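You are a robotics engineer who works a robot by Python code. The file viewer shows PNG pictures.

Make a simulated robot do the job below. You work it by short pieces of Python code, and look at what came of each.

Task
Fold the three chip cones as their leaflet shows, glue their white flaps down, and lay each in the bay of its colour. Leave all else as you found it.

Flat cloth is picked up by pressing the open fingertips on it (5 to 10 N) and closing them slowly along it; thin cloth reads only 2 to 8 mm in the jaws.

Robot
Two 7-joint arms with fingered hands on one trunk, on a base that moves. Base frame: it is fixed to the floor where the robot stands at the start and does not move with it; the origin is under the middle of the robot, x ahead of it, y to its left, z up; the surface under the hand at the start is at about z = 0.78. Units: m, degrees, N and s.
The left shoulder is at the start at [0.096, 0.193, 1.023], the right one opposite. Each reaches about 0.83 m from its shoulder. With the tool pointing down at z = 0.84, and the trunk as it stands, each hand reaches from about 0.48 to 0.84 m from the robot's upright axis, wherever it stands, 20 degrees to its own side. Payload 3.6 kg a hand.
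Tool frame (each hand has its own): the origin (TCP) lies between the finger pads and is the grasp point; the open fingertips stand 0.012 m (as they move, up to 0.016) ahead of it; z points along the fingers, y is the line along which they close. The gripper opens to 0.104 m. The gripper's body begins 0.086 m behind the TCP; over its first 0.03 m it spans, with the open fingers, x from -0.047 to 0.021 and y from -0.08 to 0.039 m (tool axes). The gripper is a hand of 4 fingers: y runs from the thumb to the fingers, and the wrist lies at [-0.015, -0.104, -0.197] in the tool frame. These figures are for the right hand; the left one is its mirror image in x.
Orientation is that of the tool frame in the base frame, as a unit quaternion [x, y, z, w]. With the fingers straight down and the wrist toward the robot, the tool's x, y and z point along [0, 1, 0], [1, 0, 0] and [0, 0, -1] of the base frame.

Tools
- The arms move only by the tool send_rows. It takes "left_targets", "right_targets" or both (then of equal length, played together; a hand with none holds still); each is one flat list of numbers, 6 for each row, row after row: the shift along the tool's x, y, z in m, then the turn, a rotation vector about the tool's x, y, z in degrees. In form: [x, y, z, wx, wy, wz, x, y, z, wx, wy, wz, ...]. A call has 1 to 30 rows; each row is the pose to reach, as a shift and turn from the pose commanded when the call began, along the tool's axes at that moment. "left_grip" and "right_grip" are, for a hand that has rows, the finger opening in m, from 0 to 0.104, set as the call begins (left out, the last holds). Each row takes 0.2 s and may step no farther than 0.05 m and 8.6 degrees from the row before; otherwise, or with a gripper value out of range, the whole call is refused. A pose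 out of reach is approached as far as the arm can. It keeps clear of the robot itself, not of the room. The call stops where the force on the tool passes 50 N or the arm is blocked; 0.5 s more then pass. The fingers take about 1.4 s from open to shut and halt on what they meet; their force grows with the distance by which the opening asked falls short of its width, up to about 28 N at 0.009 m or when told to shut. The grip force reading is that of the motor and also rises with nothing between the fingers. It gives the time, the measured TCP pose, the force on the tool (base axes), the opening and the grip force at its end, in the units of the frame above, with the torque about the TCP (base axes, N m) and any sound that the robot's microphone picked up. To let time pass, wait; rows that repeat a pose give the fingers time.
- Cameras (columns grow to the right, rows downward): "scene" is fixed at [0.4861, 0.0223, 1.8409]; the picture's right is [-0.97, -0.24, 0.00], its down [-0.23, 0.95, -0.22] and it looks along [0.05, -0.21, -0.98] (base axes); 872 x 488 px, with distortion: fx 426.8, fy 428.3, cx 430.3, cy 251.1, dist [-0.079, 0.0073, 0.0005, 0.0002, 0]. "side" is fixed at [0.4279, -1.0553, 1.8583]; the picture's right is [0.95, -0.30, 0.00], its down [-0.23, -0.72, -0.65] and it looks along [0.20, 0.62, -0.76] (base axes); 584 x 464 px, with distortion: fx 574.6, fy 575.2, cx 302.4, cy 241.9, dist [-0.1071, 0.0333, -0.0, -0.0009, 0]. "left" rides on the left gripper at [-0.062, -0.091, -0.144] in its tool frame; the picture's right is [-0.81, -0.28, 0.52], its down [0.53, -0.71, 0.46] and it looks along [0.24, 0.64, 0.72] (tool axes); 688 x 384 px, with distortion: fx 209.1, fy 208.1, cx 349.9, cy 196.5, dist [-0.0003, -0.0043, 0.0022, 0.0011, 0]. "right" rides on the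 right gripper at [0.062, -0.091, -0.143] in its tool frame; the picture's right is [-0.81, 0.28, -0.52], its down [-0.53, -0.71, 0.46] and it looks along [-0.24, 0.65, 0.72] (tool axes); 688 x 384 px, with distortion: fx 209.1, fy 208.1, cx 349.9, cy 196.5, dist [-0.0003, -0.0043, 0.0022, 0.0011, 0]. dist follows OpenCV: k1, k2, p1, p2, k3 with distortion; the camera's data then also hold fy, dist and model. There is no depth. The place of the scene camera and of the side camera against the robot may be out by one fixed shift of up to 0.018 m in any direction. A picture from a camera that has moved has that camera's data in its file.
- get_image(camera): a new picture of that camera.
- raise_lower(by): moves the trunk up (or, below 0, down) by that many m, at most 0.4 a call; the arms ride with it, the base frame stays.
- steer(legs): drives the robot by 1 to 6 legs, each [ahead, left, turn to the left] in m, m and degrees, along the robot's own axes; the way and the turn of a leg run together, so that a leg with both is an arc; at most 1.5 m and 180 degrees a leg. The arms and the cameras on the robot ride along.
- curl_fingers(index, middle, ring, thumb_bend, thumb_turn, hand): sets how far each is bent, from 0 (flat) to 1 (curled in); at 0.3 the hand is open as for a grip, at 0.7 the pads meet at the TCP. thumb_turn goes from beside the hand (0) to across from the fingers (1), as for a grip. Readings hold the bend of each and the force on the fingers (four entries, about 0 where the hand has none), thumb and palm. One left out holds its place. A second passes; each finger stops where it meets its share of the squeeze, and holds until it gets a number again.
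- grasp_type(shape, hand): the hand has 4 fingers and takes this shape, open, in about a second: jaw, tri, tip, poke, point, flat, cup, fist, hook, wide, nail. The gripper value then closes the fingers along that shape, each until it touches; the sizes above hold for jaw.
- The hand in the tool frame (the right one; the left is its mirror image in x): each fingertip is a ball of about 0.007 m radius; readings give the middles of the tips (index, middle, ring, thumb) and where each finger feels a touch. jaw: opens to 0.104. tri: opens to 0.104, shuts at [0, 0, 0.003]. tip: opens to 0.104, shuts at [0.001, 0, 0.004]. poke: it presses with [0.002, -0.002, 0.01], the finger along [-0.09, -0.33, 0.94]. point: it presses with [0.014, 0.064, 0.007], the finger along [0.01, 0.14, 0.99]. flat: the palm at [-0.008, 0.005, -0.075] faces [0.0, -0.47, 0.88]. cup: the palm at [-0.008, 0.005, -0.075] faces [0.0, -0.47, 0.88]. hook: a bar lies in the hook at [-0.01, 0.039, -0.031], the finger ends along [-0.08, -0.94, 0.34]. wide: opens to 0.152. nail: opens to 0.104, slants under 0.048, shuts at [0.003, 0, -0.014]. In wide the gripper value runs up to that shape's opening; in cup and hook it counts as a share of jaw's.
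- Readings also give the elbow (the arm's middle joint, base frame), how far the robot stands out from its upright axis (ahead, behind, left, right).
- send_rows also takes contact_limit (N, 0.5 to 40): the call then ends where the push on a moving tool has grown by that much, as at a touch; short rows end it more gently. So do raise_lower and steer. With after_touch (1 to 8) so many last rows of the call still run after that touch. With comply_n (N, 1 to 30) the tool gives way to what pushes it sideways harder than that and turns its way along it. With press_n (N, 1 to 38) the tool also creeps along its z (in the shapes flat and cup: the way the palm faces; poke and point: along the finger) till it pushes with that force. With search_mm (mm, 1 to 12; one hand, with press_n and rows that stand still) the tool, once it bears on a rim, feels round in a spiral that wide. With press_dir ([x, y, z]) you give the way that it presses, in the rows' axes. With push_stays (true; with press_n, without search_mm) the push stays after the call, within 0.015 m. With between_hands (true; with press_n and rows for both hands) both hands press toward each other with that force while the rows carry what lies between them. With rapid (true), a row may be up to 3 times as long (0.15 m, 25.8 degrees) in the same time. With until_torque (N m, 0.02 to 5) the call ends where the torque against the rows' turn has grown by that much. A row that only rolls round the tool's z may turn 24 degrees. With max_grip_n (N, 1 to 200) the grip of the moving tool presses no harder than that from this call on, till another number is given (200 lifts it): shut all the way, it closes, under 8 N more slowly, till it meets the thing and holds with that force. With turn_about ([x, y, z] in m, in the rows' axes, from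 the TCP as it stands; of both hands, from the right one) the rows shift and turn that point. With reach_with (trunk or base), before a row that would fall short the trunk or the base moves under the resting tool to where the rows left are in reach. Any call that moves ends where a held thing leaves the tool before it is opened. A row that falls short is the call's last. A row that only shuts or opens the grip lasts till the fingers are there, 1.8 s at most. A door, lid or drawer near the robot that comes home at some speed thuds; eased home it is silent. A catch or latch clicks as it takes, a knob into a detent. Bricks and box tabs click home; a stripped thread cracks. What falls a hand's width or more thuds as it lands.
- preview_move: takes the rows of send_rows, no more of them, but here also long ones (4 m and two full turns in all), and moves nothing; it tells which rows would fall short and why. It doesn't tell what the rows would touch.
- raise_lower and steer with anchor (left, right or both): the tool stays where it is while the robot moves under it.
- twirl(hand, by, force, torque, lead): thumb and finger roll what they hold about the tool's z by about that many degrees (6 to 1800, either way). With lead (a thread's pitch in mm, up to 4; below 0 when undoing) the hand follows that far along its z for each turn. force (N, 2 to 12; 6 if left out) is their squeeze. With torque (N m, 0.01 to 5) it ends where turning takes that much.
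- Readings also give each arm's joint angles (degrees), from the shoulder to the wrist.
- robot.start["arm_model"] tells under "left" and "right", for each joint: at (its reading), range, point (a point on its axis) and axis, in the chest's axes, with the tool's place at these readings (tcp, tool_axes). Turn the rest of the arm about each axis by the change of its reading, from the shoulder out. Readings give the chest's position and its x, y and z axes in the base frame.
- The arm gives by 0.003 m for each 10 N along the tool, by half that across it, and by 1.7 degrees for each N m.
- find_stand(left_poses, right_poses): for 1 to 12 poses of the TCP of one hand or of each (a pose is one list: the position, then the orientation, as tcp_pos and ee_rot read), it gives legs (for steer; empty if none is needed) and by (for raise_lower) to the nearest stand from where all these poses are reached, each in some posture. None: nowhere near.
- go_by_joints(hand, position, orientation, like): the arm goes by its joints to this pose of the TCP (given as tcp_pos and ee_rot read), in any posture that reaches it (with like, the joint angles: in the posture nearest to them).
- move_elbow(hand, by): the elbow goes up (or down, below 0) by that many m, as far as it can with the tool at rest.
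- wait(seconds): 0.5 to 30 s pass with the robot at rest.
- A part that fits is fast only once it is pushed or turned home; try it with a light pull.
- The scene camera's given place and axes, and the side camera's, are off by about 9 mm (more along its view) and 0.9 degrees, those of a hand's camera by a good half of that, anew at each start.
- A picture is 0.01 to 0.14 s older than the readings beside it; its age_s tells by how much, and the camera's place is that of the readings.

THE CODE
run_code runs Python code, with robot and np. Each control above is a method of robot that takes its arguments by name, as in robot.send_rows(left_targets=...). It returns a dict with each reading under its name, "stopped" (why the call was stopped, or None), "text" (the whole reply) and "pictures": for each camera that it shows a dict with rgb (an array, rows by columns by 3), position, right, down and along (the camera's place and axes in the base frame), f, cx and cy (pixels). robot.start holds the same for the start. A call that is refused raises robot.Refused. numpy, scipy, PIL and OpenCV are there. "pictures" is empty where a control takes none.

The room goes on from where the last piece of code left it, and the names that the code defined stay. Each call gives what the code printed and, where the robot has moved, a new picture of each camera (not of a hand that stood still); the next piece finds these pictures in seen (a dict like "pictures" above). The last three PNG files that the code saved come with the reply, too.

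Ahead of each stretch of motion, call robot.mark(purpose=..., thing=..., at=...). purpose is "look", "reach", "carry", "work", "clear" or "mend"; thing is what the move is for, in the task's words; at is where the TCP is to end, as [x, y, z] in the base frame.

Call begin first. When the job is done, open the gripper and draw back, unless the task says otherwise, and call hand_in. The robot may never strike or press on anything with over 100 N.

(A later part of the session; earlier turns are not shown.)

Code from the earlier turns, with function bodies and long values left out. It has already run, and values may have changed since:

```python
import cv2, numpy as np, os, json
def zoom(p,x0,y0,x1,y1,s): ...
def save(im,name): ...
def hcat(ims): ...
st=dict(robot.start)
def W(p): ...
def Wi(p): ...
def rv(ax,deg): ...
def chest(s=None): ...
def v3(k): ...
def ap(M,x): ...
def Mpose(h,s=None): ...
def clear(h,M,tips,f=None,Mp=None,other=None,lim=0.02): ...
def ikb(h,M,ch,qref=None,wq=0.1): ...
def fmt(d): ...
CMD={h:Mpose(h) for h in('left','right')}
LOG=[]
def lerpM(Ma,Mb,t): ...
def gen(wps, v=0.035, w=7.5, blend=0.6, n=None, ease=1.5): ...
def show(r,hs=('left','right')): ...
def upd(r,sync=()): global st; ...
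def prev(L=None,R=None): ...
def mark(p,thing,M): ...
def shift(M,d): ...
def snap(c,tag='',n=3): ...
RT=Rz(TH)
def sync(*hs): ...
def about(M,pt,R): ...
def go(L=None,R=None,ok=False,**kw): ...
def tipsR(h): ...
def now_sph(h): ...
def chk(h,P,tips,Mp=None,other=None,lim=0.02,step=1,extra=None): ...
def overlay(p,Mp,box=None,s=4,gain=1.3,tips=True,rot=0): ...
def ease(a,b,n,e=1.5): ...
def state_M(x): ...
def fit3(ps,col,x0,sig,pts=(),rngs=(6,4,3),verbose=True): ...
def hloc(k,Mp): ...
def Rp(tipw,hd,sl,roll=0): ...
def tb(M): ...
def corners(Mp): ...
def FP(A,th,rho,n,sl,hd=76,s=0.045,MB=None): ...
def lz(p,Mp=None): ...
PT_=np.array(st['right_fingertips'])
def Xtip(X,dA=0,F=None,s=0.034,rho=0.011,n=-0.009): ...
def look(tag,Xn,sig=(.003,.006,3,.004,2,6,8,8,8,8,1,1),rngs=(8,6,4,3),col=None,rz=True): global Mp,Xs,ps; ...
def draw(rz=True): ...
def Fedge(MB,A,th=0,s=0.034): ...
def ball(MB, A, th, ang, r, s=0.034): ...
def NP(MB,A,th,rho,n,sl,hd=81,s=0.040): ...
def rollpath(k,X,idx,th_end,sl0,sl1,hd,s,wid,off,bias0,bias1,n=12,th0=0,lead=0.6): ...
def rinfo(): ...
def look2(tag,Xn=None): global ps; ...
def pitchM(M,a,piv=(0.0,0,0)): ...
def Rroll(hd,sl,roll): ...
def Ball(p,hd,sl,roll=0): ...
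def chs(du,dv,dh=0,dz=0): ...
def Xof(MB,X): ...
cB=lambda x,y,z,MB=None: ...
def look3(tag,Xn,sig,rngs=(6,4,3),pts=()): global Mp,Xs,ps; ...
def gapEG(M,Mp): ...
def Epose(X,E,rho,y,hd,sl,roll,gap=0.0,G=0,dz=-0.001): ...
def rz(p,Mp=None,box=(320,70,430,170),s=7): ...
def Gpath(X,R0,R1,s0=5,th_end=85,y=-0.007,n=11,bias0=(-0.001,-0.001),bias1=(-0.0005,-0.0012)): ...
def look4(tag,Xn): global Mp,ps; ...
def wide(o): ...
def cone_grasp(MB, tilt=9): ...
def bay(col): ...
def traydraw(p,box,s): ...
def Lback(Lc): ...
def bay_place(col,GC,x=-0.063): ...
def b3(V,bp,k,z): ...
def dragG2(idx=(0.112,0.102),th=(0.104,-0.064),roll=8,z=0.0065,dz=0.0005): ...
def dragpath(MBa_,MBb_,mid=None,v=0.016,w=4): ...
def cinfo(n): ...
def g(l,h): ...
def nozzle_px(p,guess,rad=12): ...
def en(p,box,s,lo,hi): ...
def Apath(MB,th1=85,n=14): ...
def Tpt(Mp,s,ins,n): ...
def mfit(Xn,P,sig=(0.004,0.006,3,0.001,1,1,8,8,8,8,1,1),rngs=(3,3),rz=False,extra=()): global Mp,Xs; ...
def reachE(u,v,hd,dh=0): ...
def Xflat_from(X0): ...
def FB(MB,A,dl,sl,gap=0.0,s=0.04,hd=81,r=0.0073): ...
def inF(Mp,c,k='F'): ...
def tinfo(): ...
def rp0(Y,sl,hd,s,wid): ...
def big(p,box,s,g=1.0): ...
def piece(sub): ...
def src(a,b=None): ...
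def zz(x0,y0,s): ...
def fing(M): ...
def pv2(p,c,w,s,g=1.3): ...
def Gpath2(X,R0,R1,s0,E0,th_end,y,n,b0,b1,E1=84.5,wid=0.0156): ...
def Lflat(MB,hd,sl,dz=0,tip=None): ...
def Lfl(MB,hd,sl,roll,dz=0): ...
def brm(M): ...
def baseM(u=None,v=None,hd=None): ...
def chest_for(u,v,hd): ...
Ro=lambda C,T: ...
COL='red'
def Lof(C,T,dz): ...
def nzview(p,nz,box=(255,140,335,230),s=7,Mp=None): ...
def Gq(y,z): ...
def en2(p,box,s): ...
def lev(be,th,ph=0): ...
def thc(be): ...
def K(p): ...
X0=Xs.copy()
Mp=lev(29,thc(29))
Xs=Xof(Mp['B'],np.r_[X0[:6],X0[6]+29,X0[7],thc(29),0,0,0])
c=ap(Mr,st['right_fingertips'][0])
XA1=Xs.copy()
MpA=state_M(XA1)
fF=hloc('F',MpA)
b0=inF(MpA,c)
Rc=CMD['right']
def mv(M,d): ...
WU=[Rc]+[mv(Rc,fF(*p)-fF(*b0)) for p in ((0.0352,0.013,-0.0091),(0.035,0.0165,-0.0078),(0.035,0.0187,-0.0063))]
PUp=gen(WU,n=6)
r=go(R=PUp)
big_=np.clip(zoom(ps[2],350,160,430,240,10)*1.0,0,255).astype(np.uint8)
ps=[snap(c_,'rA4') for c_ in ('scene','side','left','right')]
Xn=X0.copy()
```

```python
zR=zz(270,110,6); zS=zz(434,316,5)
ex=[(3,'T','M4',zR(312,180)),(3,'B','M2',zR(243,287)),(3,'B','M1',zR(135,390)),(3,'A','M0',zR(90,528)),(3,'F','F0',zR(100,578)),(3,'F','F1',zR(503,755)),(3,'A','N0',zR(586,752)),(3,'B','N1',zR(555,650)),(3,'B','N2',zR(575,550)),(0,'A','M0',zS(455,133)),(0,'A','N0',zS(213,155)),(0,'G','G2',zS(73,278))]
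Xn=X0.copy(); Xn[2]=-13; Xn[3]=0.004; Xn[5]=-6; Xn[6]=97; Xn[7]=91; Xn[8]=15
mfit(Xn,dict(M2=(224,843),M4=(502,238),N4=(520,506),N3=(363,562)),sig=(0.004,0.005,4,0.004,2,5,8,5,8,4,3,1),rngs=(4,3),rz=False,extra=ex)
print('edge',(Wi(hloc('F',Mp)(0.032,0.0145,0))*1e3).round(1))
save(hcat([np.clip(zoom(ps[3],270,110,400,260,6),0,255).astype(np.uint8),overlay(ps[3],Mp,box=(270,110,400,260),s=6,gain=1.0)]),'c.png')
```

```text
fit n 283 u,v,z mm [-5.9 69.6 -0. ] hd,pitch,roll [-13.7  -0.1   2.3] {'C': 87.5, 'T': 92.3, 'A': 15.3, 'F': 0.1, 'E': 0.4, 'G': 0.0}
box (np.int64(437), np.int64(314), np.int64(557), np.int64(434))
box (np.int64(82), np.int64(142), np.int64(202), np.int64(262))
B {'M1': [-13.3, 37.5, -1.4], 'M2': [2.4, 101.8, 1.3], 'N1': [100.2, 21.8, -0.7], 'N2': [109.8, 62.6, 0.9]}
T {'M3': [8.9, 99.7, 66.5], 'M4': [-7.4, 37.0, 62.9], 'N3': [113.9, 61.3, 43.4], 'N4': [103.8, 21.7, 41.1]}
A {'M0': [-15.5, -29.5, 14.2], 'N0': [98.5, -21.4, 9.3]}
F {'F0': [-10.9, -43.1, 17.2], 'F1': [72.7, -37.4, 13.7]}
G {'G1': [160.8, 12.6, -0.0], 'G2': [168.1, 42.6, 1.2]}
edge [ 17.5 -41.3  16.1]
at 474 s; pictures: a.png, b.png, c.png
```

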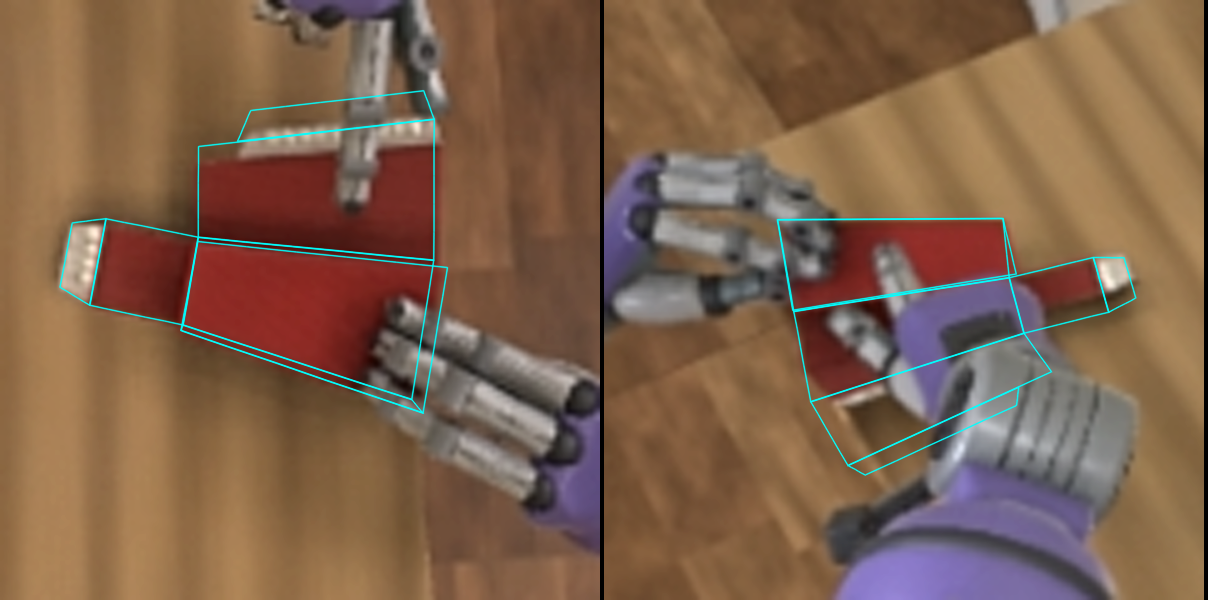

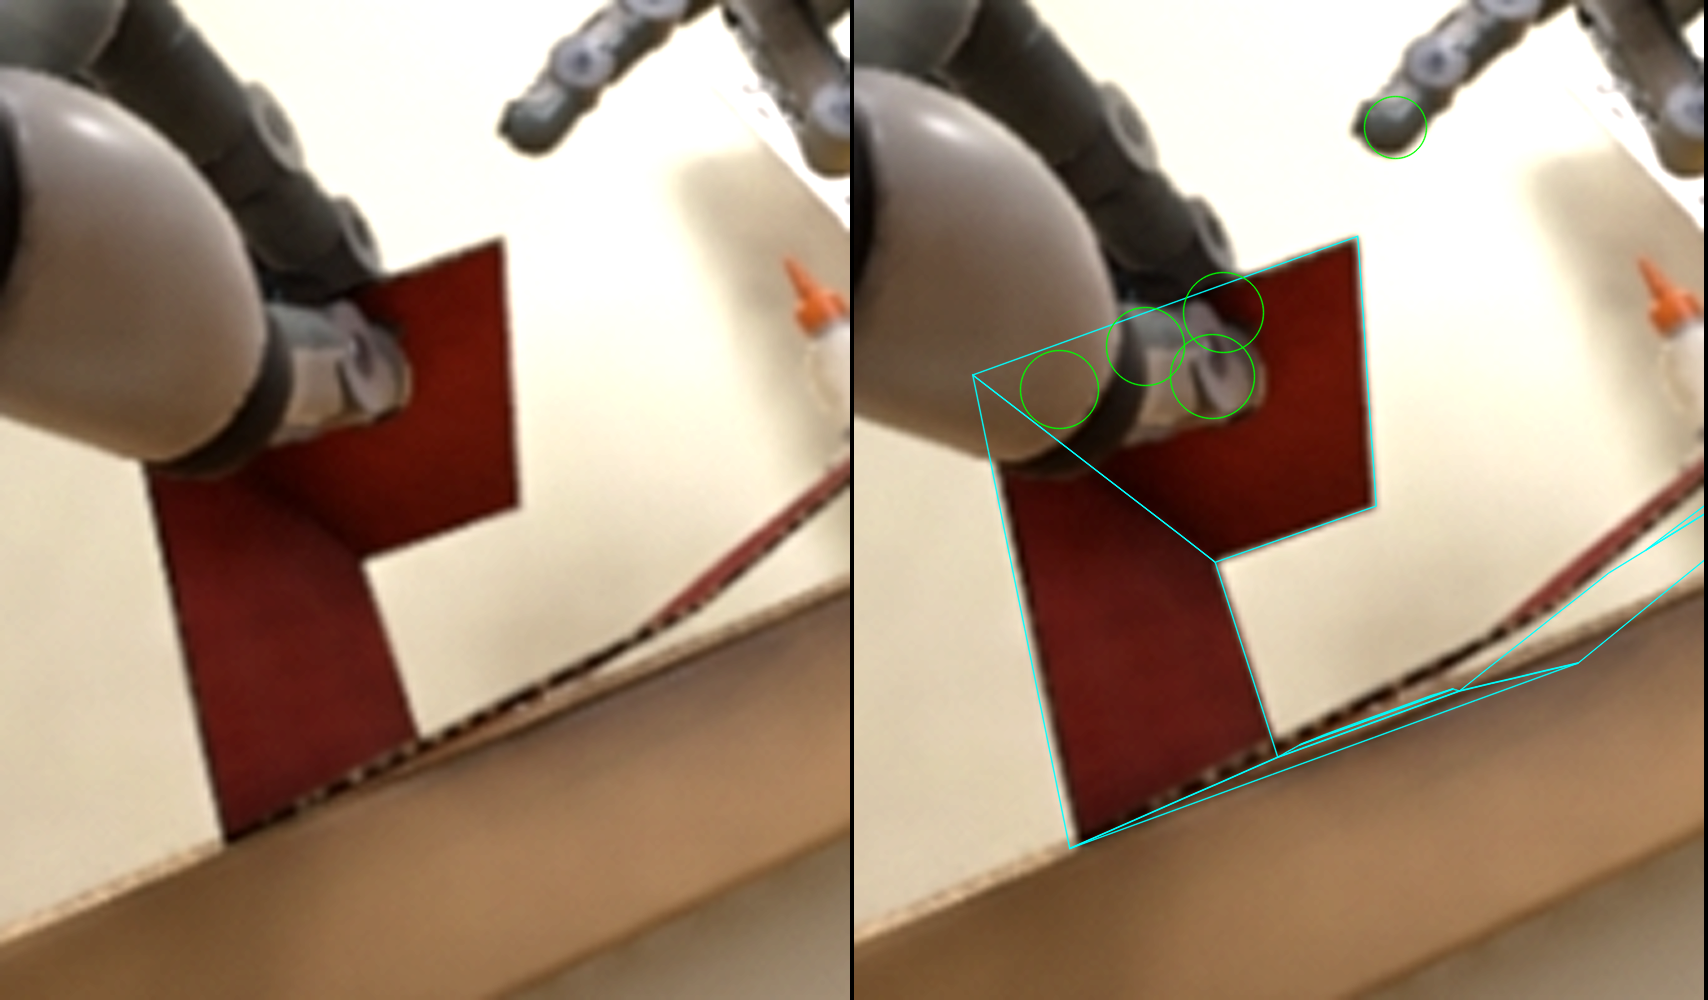

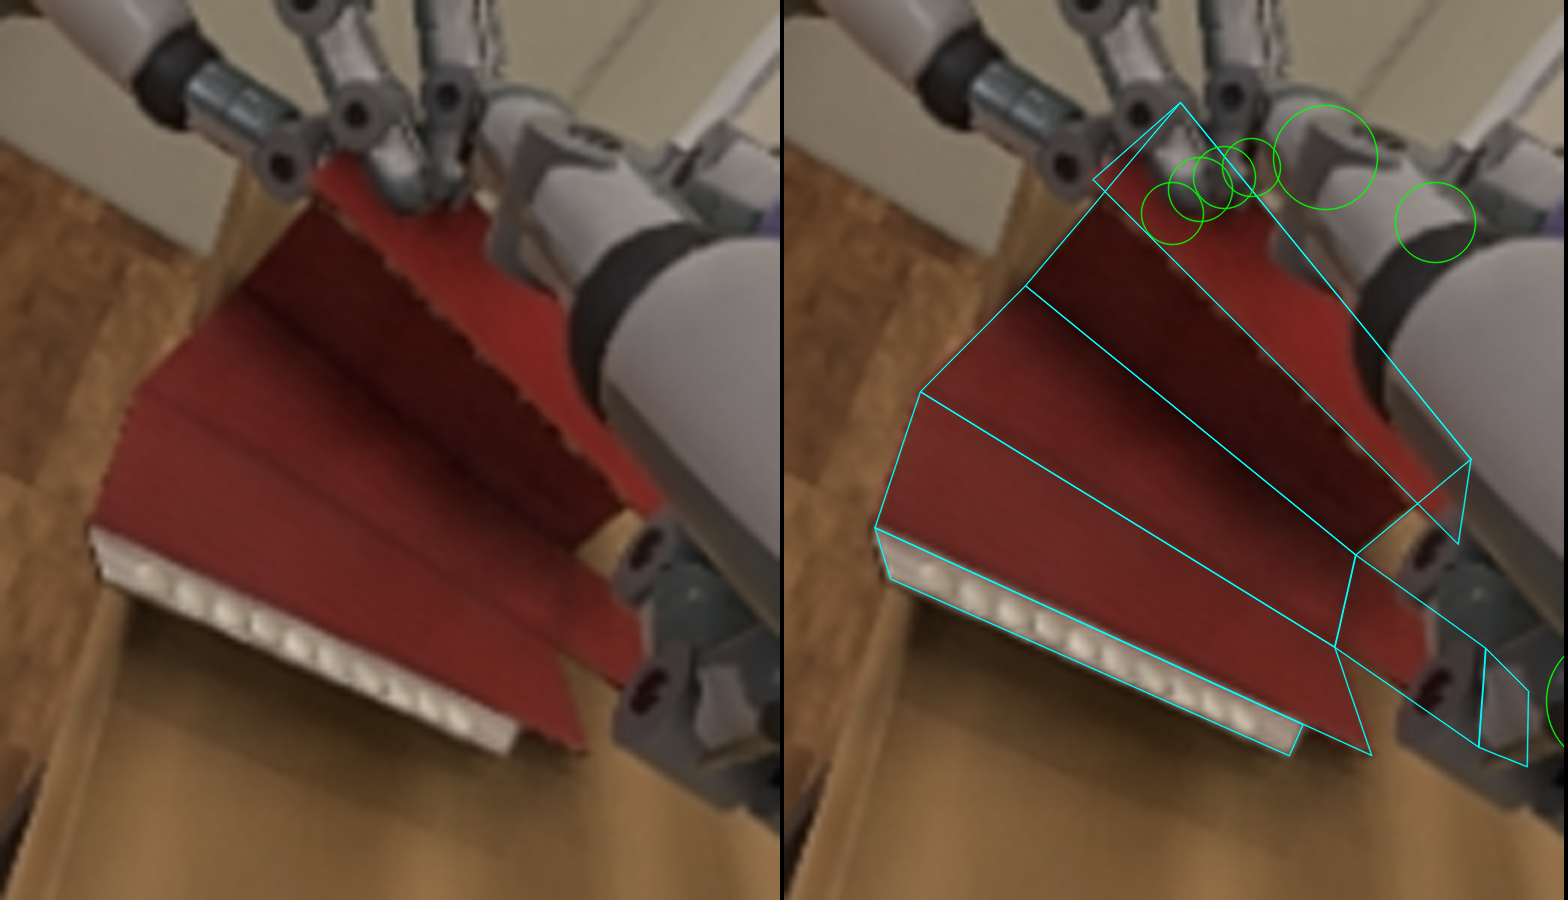

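```python
print([(p['cam'],p.get('age_s')) for p in ps])
r=upd(robot.wait(seconds=0.5)); show(r); tinfo()
ps=[snap(c_,'rA5') for c_ in ('scene','side','left','right')]
print([(p['cam'],p.get('age_s')) for p in ps])
draw(rz=False)
save(hcat([np.clip(zoom(ps[3],270,110,400,260,6),0,255).astype(np.uint8),overlay(ps[3],Mp,box=(270,110,400,260),s=6,gain=1.0)]),'c.png')
```

```text
[('scene', 0.086), ('side', 0.081), ('left', 0.047), ('right', 0.032)]
t 474.4 stopped: None
 left: uvz [13.  63.  61.9] err [-0.1 -0.4 -0.9] 0.3deg F [-1.7 -0.9  2.7] open 0.0 grip 17.7 ff [12.0, 3.7, 3.2, 0.1, 16.4, 0.0] q [89, 57, -86, 98, -107, -51, 173] el [-380.  328.  121.]
 right: uvz [ 38.2 -83.4  50.8] err [-0.4 -2.6  0.7] 0.3deg F [ 0.6 -0.3  0.4] open 0.0382 grip 0.1 ff [0.1, 0.0, 0.1, 0.0, 0.1, 0.0] q [109, 36, -68, 84, 106, -52, -39] el [-176. -449.  167.]
  left_mean force: [-0.32, 0.18, 2.78] | left_touch: [[-0.0048, 0.0008, 0.004], [0.0113, 0.0003, 0.0025], [0.0277, 0.0014, 0.0005], [0.0009, -0.001, 0.0037]] | right_mean force: [-0.32, 0.41, 0.1]
ball [ 40.2   0.3 104.7] tip [ 0.0112  0.0957 -0.0251] ff 0.1 no touch reading
[('scene', 0.062), ('side', 0.057), ('left', 0.023), ('right', 0.041)]
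box (np.int64(437), np.int64(314), np.int64(557), np.int64(434))
box (np.int64(82), np.int64(142), np.int64(202), np.int64(262))
B {'M1': [-13.3, 37.5, -1.4], 'M2': [2.4, 101.8, 1.3], 'N1': [100.2, 21.8, -0.7], 'N2': [109.8, 62.6, 0.9]}
T {'M3': [8.9, 99.7, 66.5], 'M4': [-7.4, 37.0, 62.9], 'N3': [113.9, 61.3, 43.4], 'N4': [103.8, 21.7, 41.1]}
A {'M0': [-15.5, -29.5, 14.2], 'N0': [98.5, -21.4, 9.3]}
F {'F0': [-10.9, -43.1, 17.2], 'F1': [72.7, -37.4, 13.7]}
G {'G1': [160.8, 12.6, -0.0], 'G2': [168.1, 42.6, 1.2]}
at 474 s; pictures: scene, side, a.png, b.png, c.png
```

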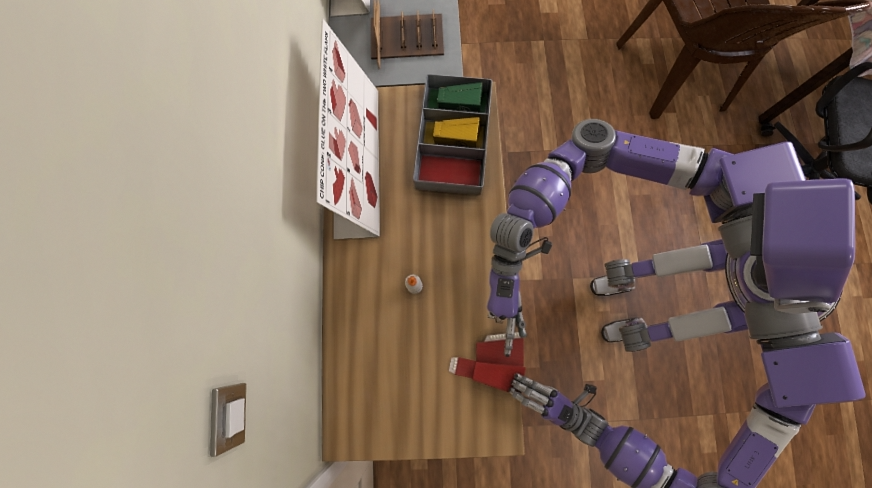

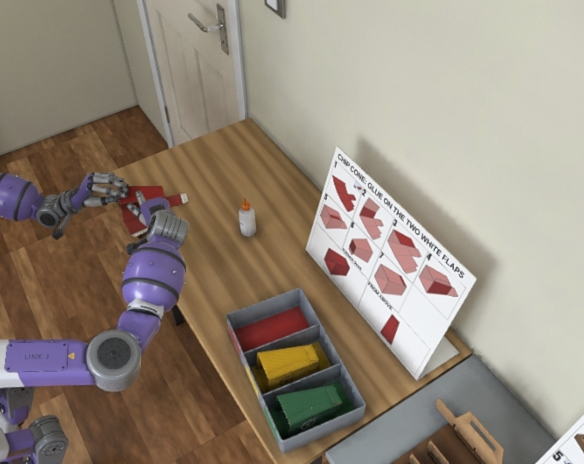

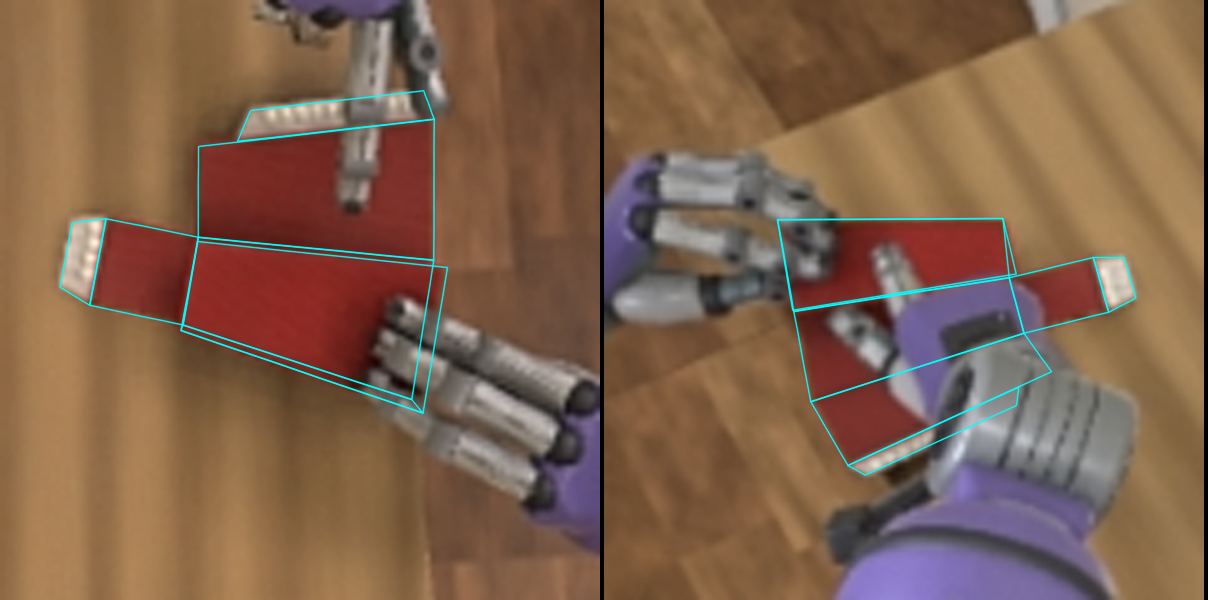

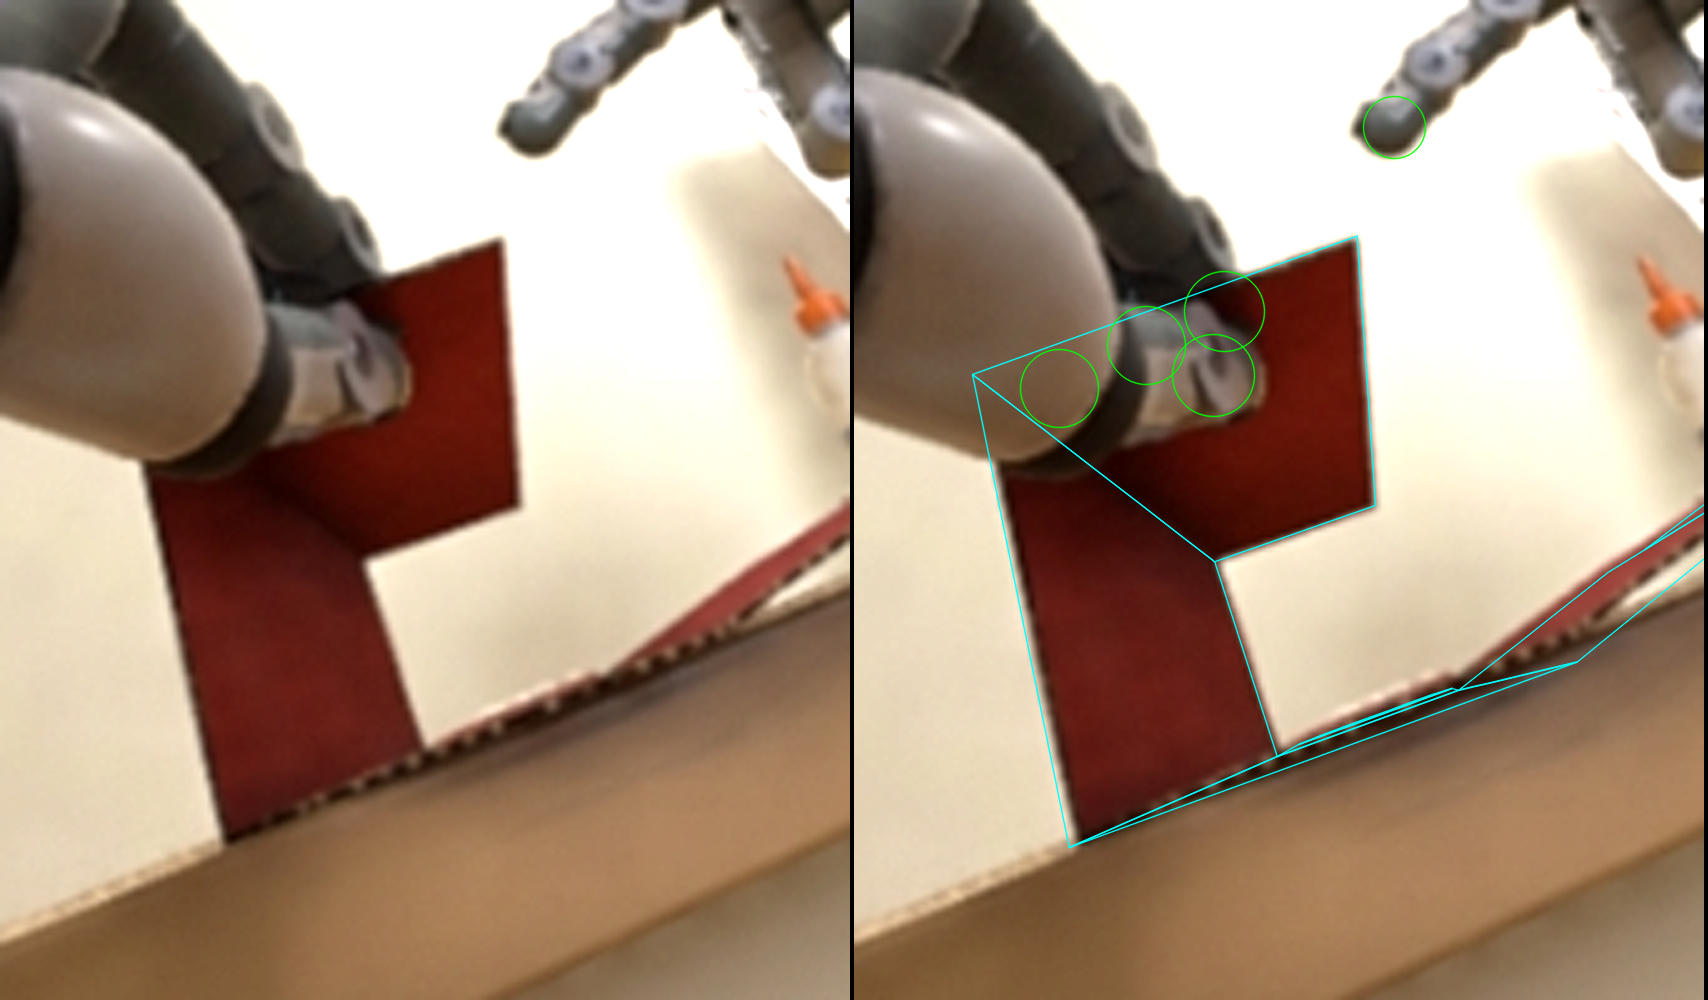

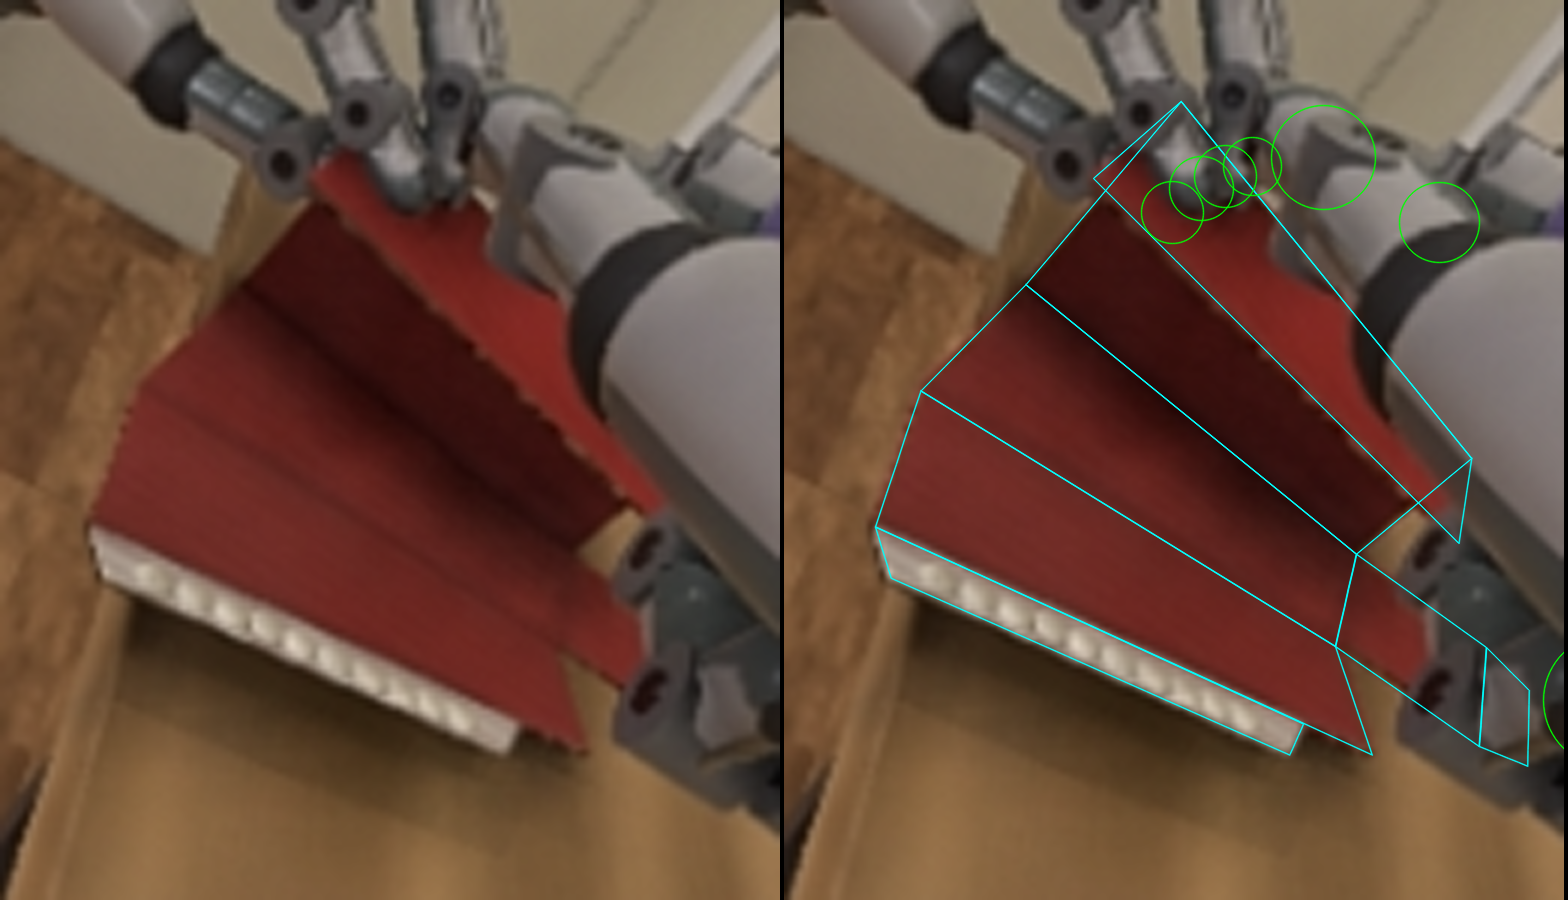

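```python
Xn=Xs.copy(); Xn[3:6]=[0.001,0,0]; Xn[6]=89.8; Xn[8]=12.5
mfit(Xn,dict(M2=(224,843),M4=(502,238),N4=(520,506),N3=(365,562)),sig=(0.004,0.005,4,0.0007,0.3,0.5,8,5,8,4,3,1),rngs=(3,3),rz=False,extra=ex[:9])
XB=Xs.copy(); print('edge',(Wi(hloc('F',Mp)(0.032,0.0145,0))*1e3).round(1),(Wi(hloc('F',Mp)(0.032,0,0))*1e3).round(1))
print({k:(np.array(v3(k))*1e3).round(1) for k in ('M0','N0','F0','F1')}, (inF(Mp,ap(Mp['F'],v3('F0')))*1e3).round(1),(inF(Mp,ap(Mp['F'],v3('F1')))*1e3).round(1))
oL=now_sph('left')
for sl in (15,20,25,30):
  for hd in (75,81,88):
    e=hloc('F',Mp)(0.032,0.0145,0); M=Rp(e+RT@np.array([0,-0.007,0.002]),hd,sl)
    print(sl,hd,fmt(clear('right',M,PT_,Mp=Mp,other=oL,lim=0.03)),round(ikb('right',M,chest())[1]))
for l in LOG:
    if l.get('right_touch') and l.get('right_shape')=='flat' and l['right_touch'][0] is not None:
        d=np.array(l['right_touch'][0])-np.array(l['right_fingertips'][0]); print(l['time_s'],round((d@[0,0.88,0.47])*1e3,1),round((d@[0,0.47,-0.88])*1e3,1),round(d[0]*1e3,1),l['right_finger forces'][0],(np.array(l['right_fingertips'][0])*1e3).round(1))
```

```text
fit n 334 u,v,z mm [-6.  68.6  0.8] hd,pitch,roll [-13.8   0.    0.2] {'C': 88.5, 'T': 93.2, 'A': 12.3, 'F': 1.0, 'E': 1.1, 'G': 0.1}
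box (np.int64(437), np.int64(314), np.int64(557), np.int64(434))
box (np.int64(82), np.int64(141), np.int64(202), np.int64(261))
B {'M1': [-13.5, 36.5, 0.7], 'M2': [2.3, 100.8, 0.9], 'N1': [99.9, 20.7, 0.7], 'N2': [109.6, 61.4, 0.8]}
T {'M3': [9.1, 99.9, 66.2], 'M4': [-7.5, 37.2, 62.7], 'N3': [113.9, 60.9, 43.3], 'N4': [103.6, 21.3, 41.1]}
A {'M0': [-15.8, -30.8, 15.0], 'N0': [98.2, -22.7, 10.0]}
F {'F0': [-11.2, -44.4, 18.1], 'F1': [72.4, -38.8, 14.4]}
G {'G1': [160.6, 11.3, 1.8], 'G2': [167.9, 41.4, 1.9]}
edge [ 17.2 -42.6  16.9] [ 16.1 -28.5  13.6]
{'M0': array([  14.3, -100.3,    0. ]), 'N0': array([123.1, -64.9,   0. ]), 'F0': array([  22. , -112.9,    0. ]), 'F1': array([101.9, -87.1,   0. ])} [ 3.5 14.3  0. ] [87.3 14.6 -0. ]
15 75 table:5(mid4) A:14(idx7) F:-0(idx7) 48
15 81 table:5(mid4) A:14(idx7) F:-0(idx7) 51
15 88 table:5(mid4) A:14(idx7) F:-0(idx7) 45
20 75 table:12(idx7) A:14(idx7) F:-0(idx7) 48
20 81 table:12(idx7) A:14(idx7) F:-0(idx7) 47
20 88 table:12(idx7) A:14(idx7) F:-0(idx7) 42
25 75 table:12(idx7) A:14(idx7) F:-0(idx7) 45
25 81 table:12(idx7) A:14(idx7) F:-0(idx7) 43
25 88 table:12(idx7) A:14(idx7) F:-0(idx7) 39
30 75 table:12(idx7) A:14(idx7) F:-0(idx7) 41
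30 81 table:12(idx7) A:14(idx7) F:-0(idx7) 39
30 88 table:12(idx7) A:14(idx7) F:-0(idx7) 36
at 474 s; pictures: a.png, b.png
```

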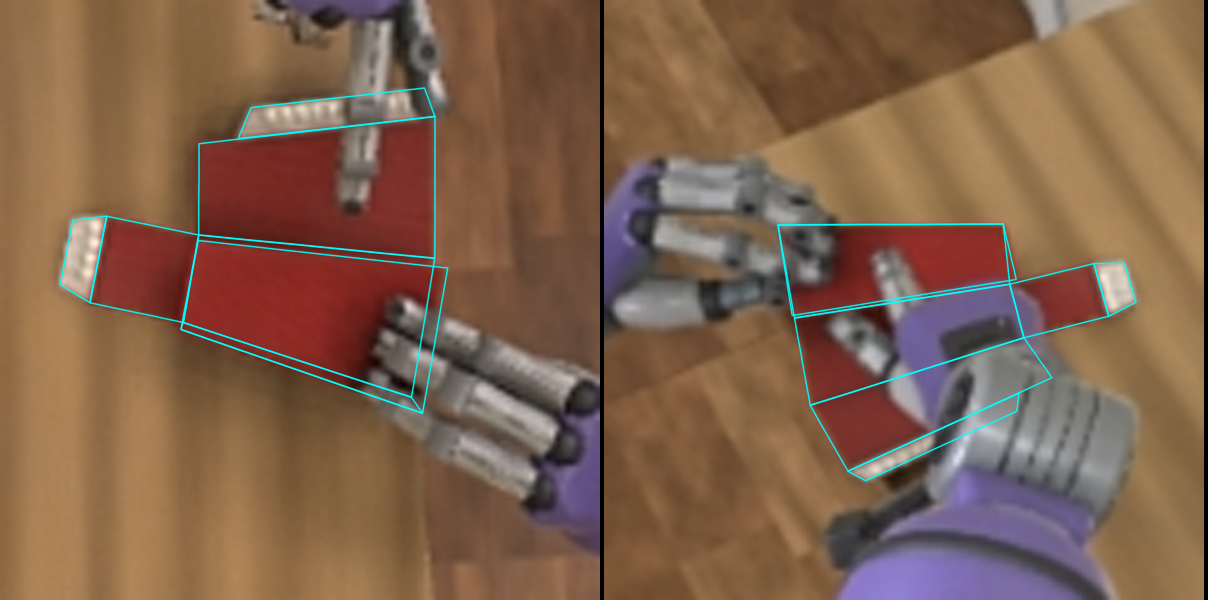

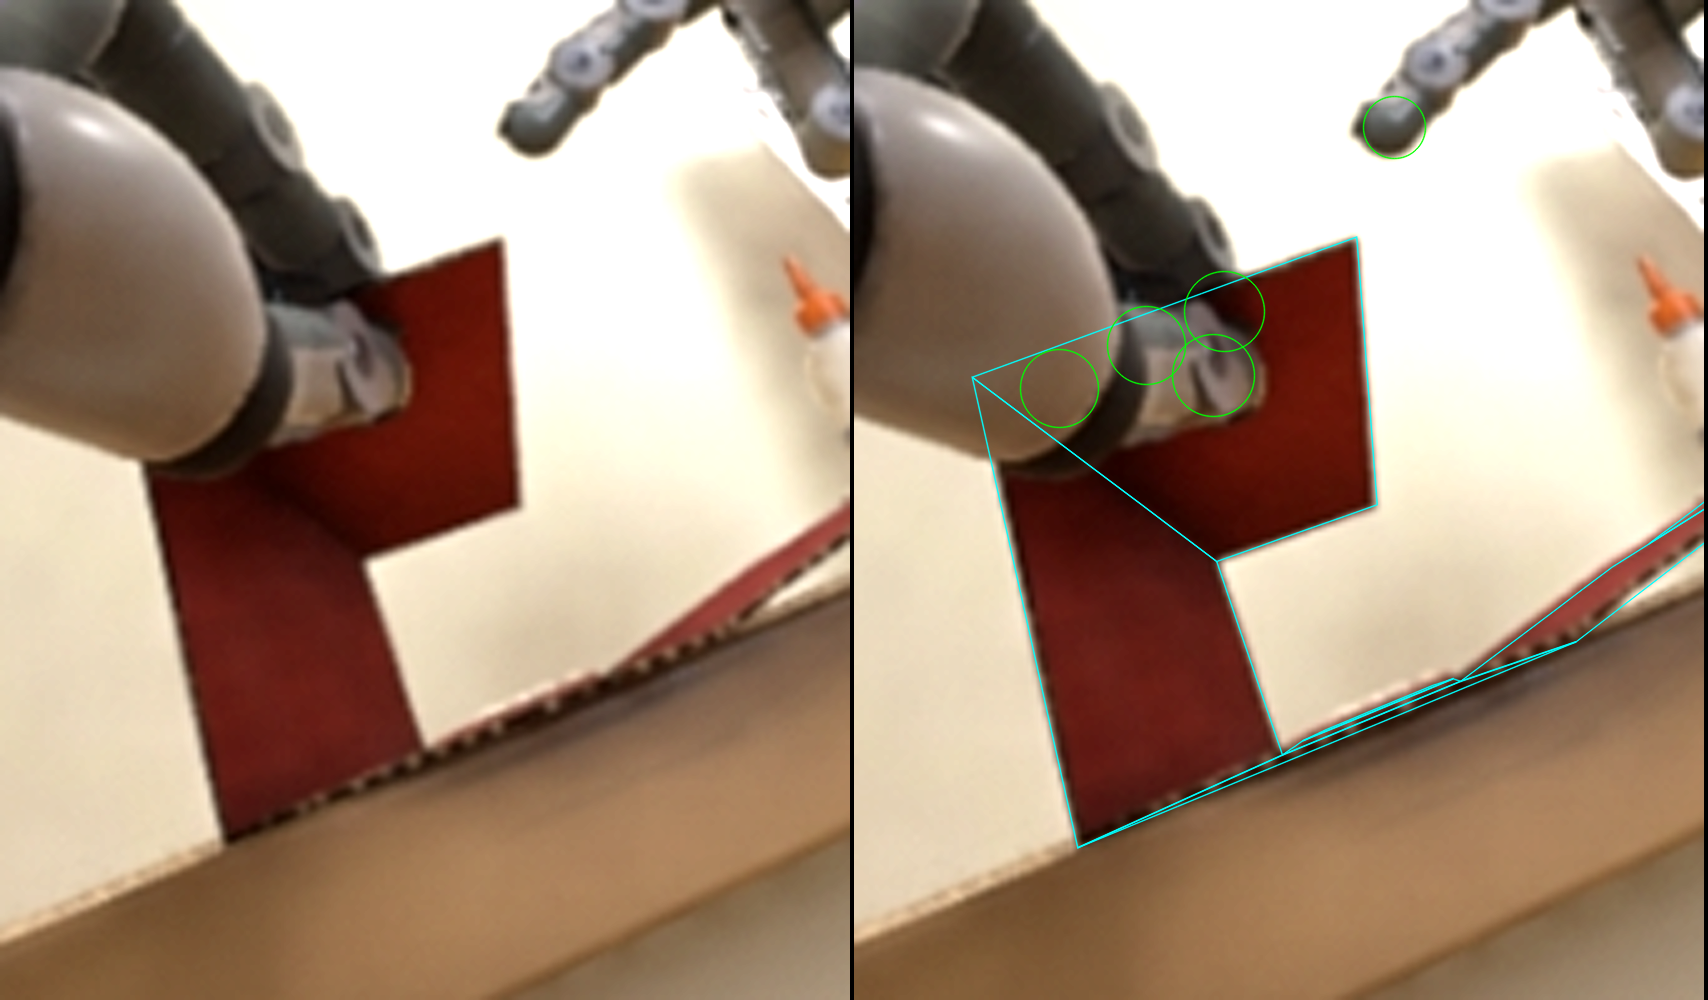

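```python
def Aedge(X,th,de,sl,hd,inter,s=0.032,R=0.0068):
    Y=X.copy(); Y[8]=th; Y[9]=0; g=np.radians(90-th+de); f=hloc('F',state_M(Y))
    n0=0.0006*np.clip((np.degrees(g)-90)/5,-1,1)
    p=f(s,0.0145+R*np.sin(g),n0-R*np.cos(g))
    MBy=state_M(Y)['B']
    return Rp(p+inter*(RT@np.array([0.05,1,0])),hd,sl)
Y=XB.copy(); Y[6:10]=[89.4,89.4,89.4,90]; Mq=state_M(Y); print('nominal: T edge in F',(inF(Mq,Tpt(Mq,0.04,0,0))*1e3).round(1),(Wi(Tpt(Mq,0.04,0,0))*1e3).round(1))
Y=XB.copy(); Y[8:10]=[89,90]; Mq=state_M(Y); print('now: T edge in F',(inF(Mq,Tpt(Mq,0.04,0,0))*1e3).round(1),(Wi(Tpt(Mq,0.04,0,0))*1e3).round(1))
E0_=Aedge(XB,12.6,20,22,84,-0.004)
Rc=CMD['right']
wp=[Rc,Rp(W([0.032,-0.032,0.085]),82,15),Rp(W([0.020,-0.062,0.040]),83,20),shift(E0_,[-0.0003,-0.005,0.001]),E0_]
PD=gen(wp,v=0.022,w=5); print([(Wi(ap(m,PT_[0]))*1e3).round(1).tolist() for m in PD])
chk('right',PD,PT_,Mp=state_M(XB),other=oL,lim=0.03)
for m in PD: print(fmt(clear('right',m,tipsR('right'),Mp=state_M(XB),other=oL,lim=0.02)))
print(tipsR('right').round(4),PT_.round(4))
```

```text
nominal: T edge in F [40.1  1.1  2.7] [31.7 30.5 58. ]
now: T edge in F [40.2  2.5  5.6] [31.3 31.6 55.2]
[[38.3, -2.0, 100.4], [34.7, -19.0, 91.4], [30.6, -34.2, 79.1], [26.1, -46.8, 62.7], [21.3, -58.5, 44.9], [17.6, -58.2, 22.8], [17.6, -52.8, 19.8]]
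right 7 rows margin 55 maxstep 3 (array([109.,  37., -69.,  84., 106., -53., -39.]), array([107.,  41., -72.,  86., 102., -59., -42.]))
    F:3(idx7@6) table:13(idx7@6) A:18(idx7@6)





table:16(idx7) F:10(idx7)
table:13(idx7) A:18(idx7) F:4(idx7)
[[ 0.0112  0.0957 -0.0251]
 [-0.0106 -0.0075 -0.0579]
 [-0.0254 -0.0099 -0.0627]
 [ 0.0394  0.057  -0.0469]] [[ 0.0124  0.096  -0.0248]
 [-0.0102 -0.007  -0.058 ]
 [-0.0253 -0.0102 -0.0626]
 [ 0.0406  0.0573 -0.0494]]
at 474 s; pictures: none, as the robot has not moved
```

```python
sync('right'); Rc=CMD['right']
wp[0]=Rc; PD=gen(wp,v=0.018,w=5)
Mq=state_M(XB); a_=ap(Mq['T'],v3('M3')); b_=ap(Mq['T'],v3('N3'))
Lup=shift(about(CMD['left'],a_,rv(b_-a_,-2.5)),[0,0,-0.0006]); print(tb(Lup),tb(CMD['left']))
PL=[lerpM(CMD['left'],Lup,t) for t in ease(0,1,len(PD))]
prev(L=PL,R=PD)
mark('mend','red chip cone: fold side up',PD[-1])
r=go(L=PL,R=PD); tinfo()
ps=[snap(c_,'rA6') for c_ in ('scene','side','left','right')]
Xn=XB.copy(); Xn[7]=91
Xs=fit3(ps,COL,Xn,(0.002,0.002,1.5,0.0007,0.3,0.5,3,3,3,2,2,1),rngs=(4,3)); Mp=state_M(Xs); draw(rz=True)
c=ap(Mpose('right'),st['right_fingertips'][0]); print('ball in F',(inF(Mp,c)*1e3).round(1))
```

```text
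[13.4 63.3 63.6] [13.1 63.4 62.8]
preview: every row is in reach
left fingertips at the last pose, as now bent (base frame): [[0.31, 0.059, 0.846], [0.313, 0.075, 0.847], [0.315, 0.092, 0.846], [0.308, 0.065, 0.836]]
right fingertips at the last pose, as now bent (base frame): [[0.341, -0.044, 0.8], [0.379, -0.145, 0.821], [0.395, -0.146, 0.827], [0.32, -0.089, 0.818]]
t 476.3 stopped: None
 left: uvz [12.7 63.3 62.3] err [-0.7 -0.  -1.3] 0.2deg F [ 0.7 -0.6  2.9] open 0.0 grip 18.1 ff [14.6, 3.3, 3.2, 0.0, 18.3, 0.0] q [88, 56, -85, 99, -104, -52, 172] el [-377.  327.  119.]
 right: uvz [  21.6 -147.   -14.7] err [ 1.3 -0.5  0.2] 0.3deg F [ 0.1 -0.2  0.1] open 0.0382 grip 0.0 ff [0.0, 0.0, 0.0, 0.1, 0.0, 0.1] q [106, 41, -71, 85, 101, -60, -42] el [-189. -469.  161.]
  left_touch: [[-0.0054, -0.0019, 0.0043], [0.0108, 0.0002, 0.003], [0.0288, 0.0018, 0.0005], [-0.0002, -0.0019, 0.0044]] | left joints allow a turn about the tool's z of: [130.0, -200.0] | right joints allow a turn about the tool's z of: [210.0, -120.0]
ball [ 20.  -53.6  20. ] tip [ 0.0112  0.0957 -0.0251] ff 0.0 no touch reading
fit n 370 u,v,z mm [-5.2 68.9  0.4] hd,pitch,roll [-14.6  -0.    0.1] {'C': 89.1, 'T': 92.3, 'A': 12.2, 'F': 0.8, 'E': 1.0, 'G': 0.1}
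box (np.int64(437), np.int64(314), np.int64(557), np.int64(434))
box (np.int64(82), np.int64(142), np.int64(202), np.int64(262))
B {'M1': [-13.2, 36.9, 0.4], 'M2': [3.7, 101.0, 0.5], 'N1': [100.1, 19.4, 0.4], 'N2': [110.4, 60.0, 0.5]}
T {'M3': [10.2, 99.5, 65.8], 'M4': [-7.2, 36.9, 62.8], 'N3': [114.5, 59.1, 43.0], 'N4': [103.7, 19.6, 41.1]}
A {'M0': [-16.4, -30.3, 14.6], 'N0': [97.7, -23.9, 9.6]}
F {'F0': [-12.0, -44.1, 17.6], 'F1': [71.7, -39.6, 13.9]}
G {'G1': [160.6, 9.2, 1.4], 'G2': [168.4, 39.2, 1.5]}
ball in F [34.7 26.2  1.2]
at 476 s; pictures: scene, right, left, side, a.png, b.png, c.png
```

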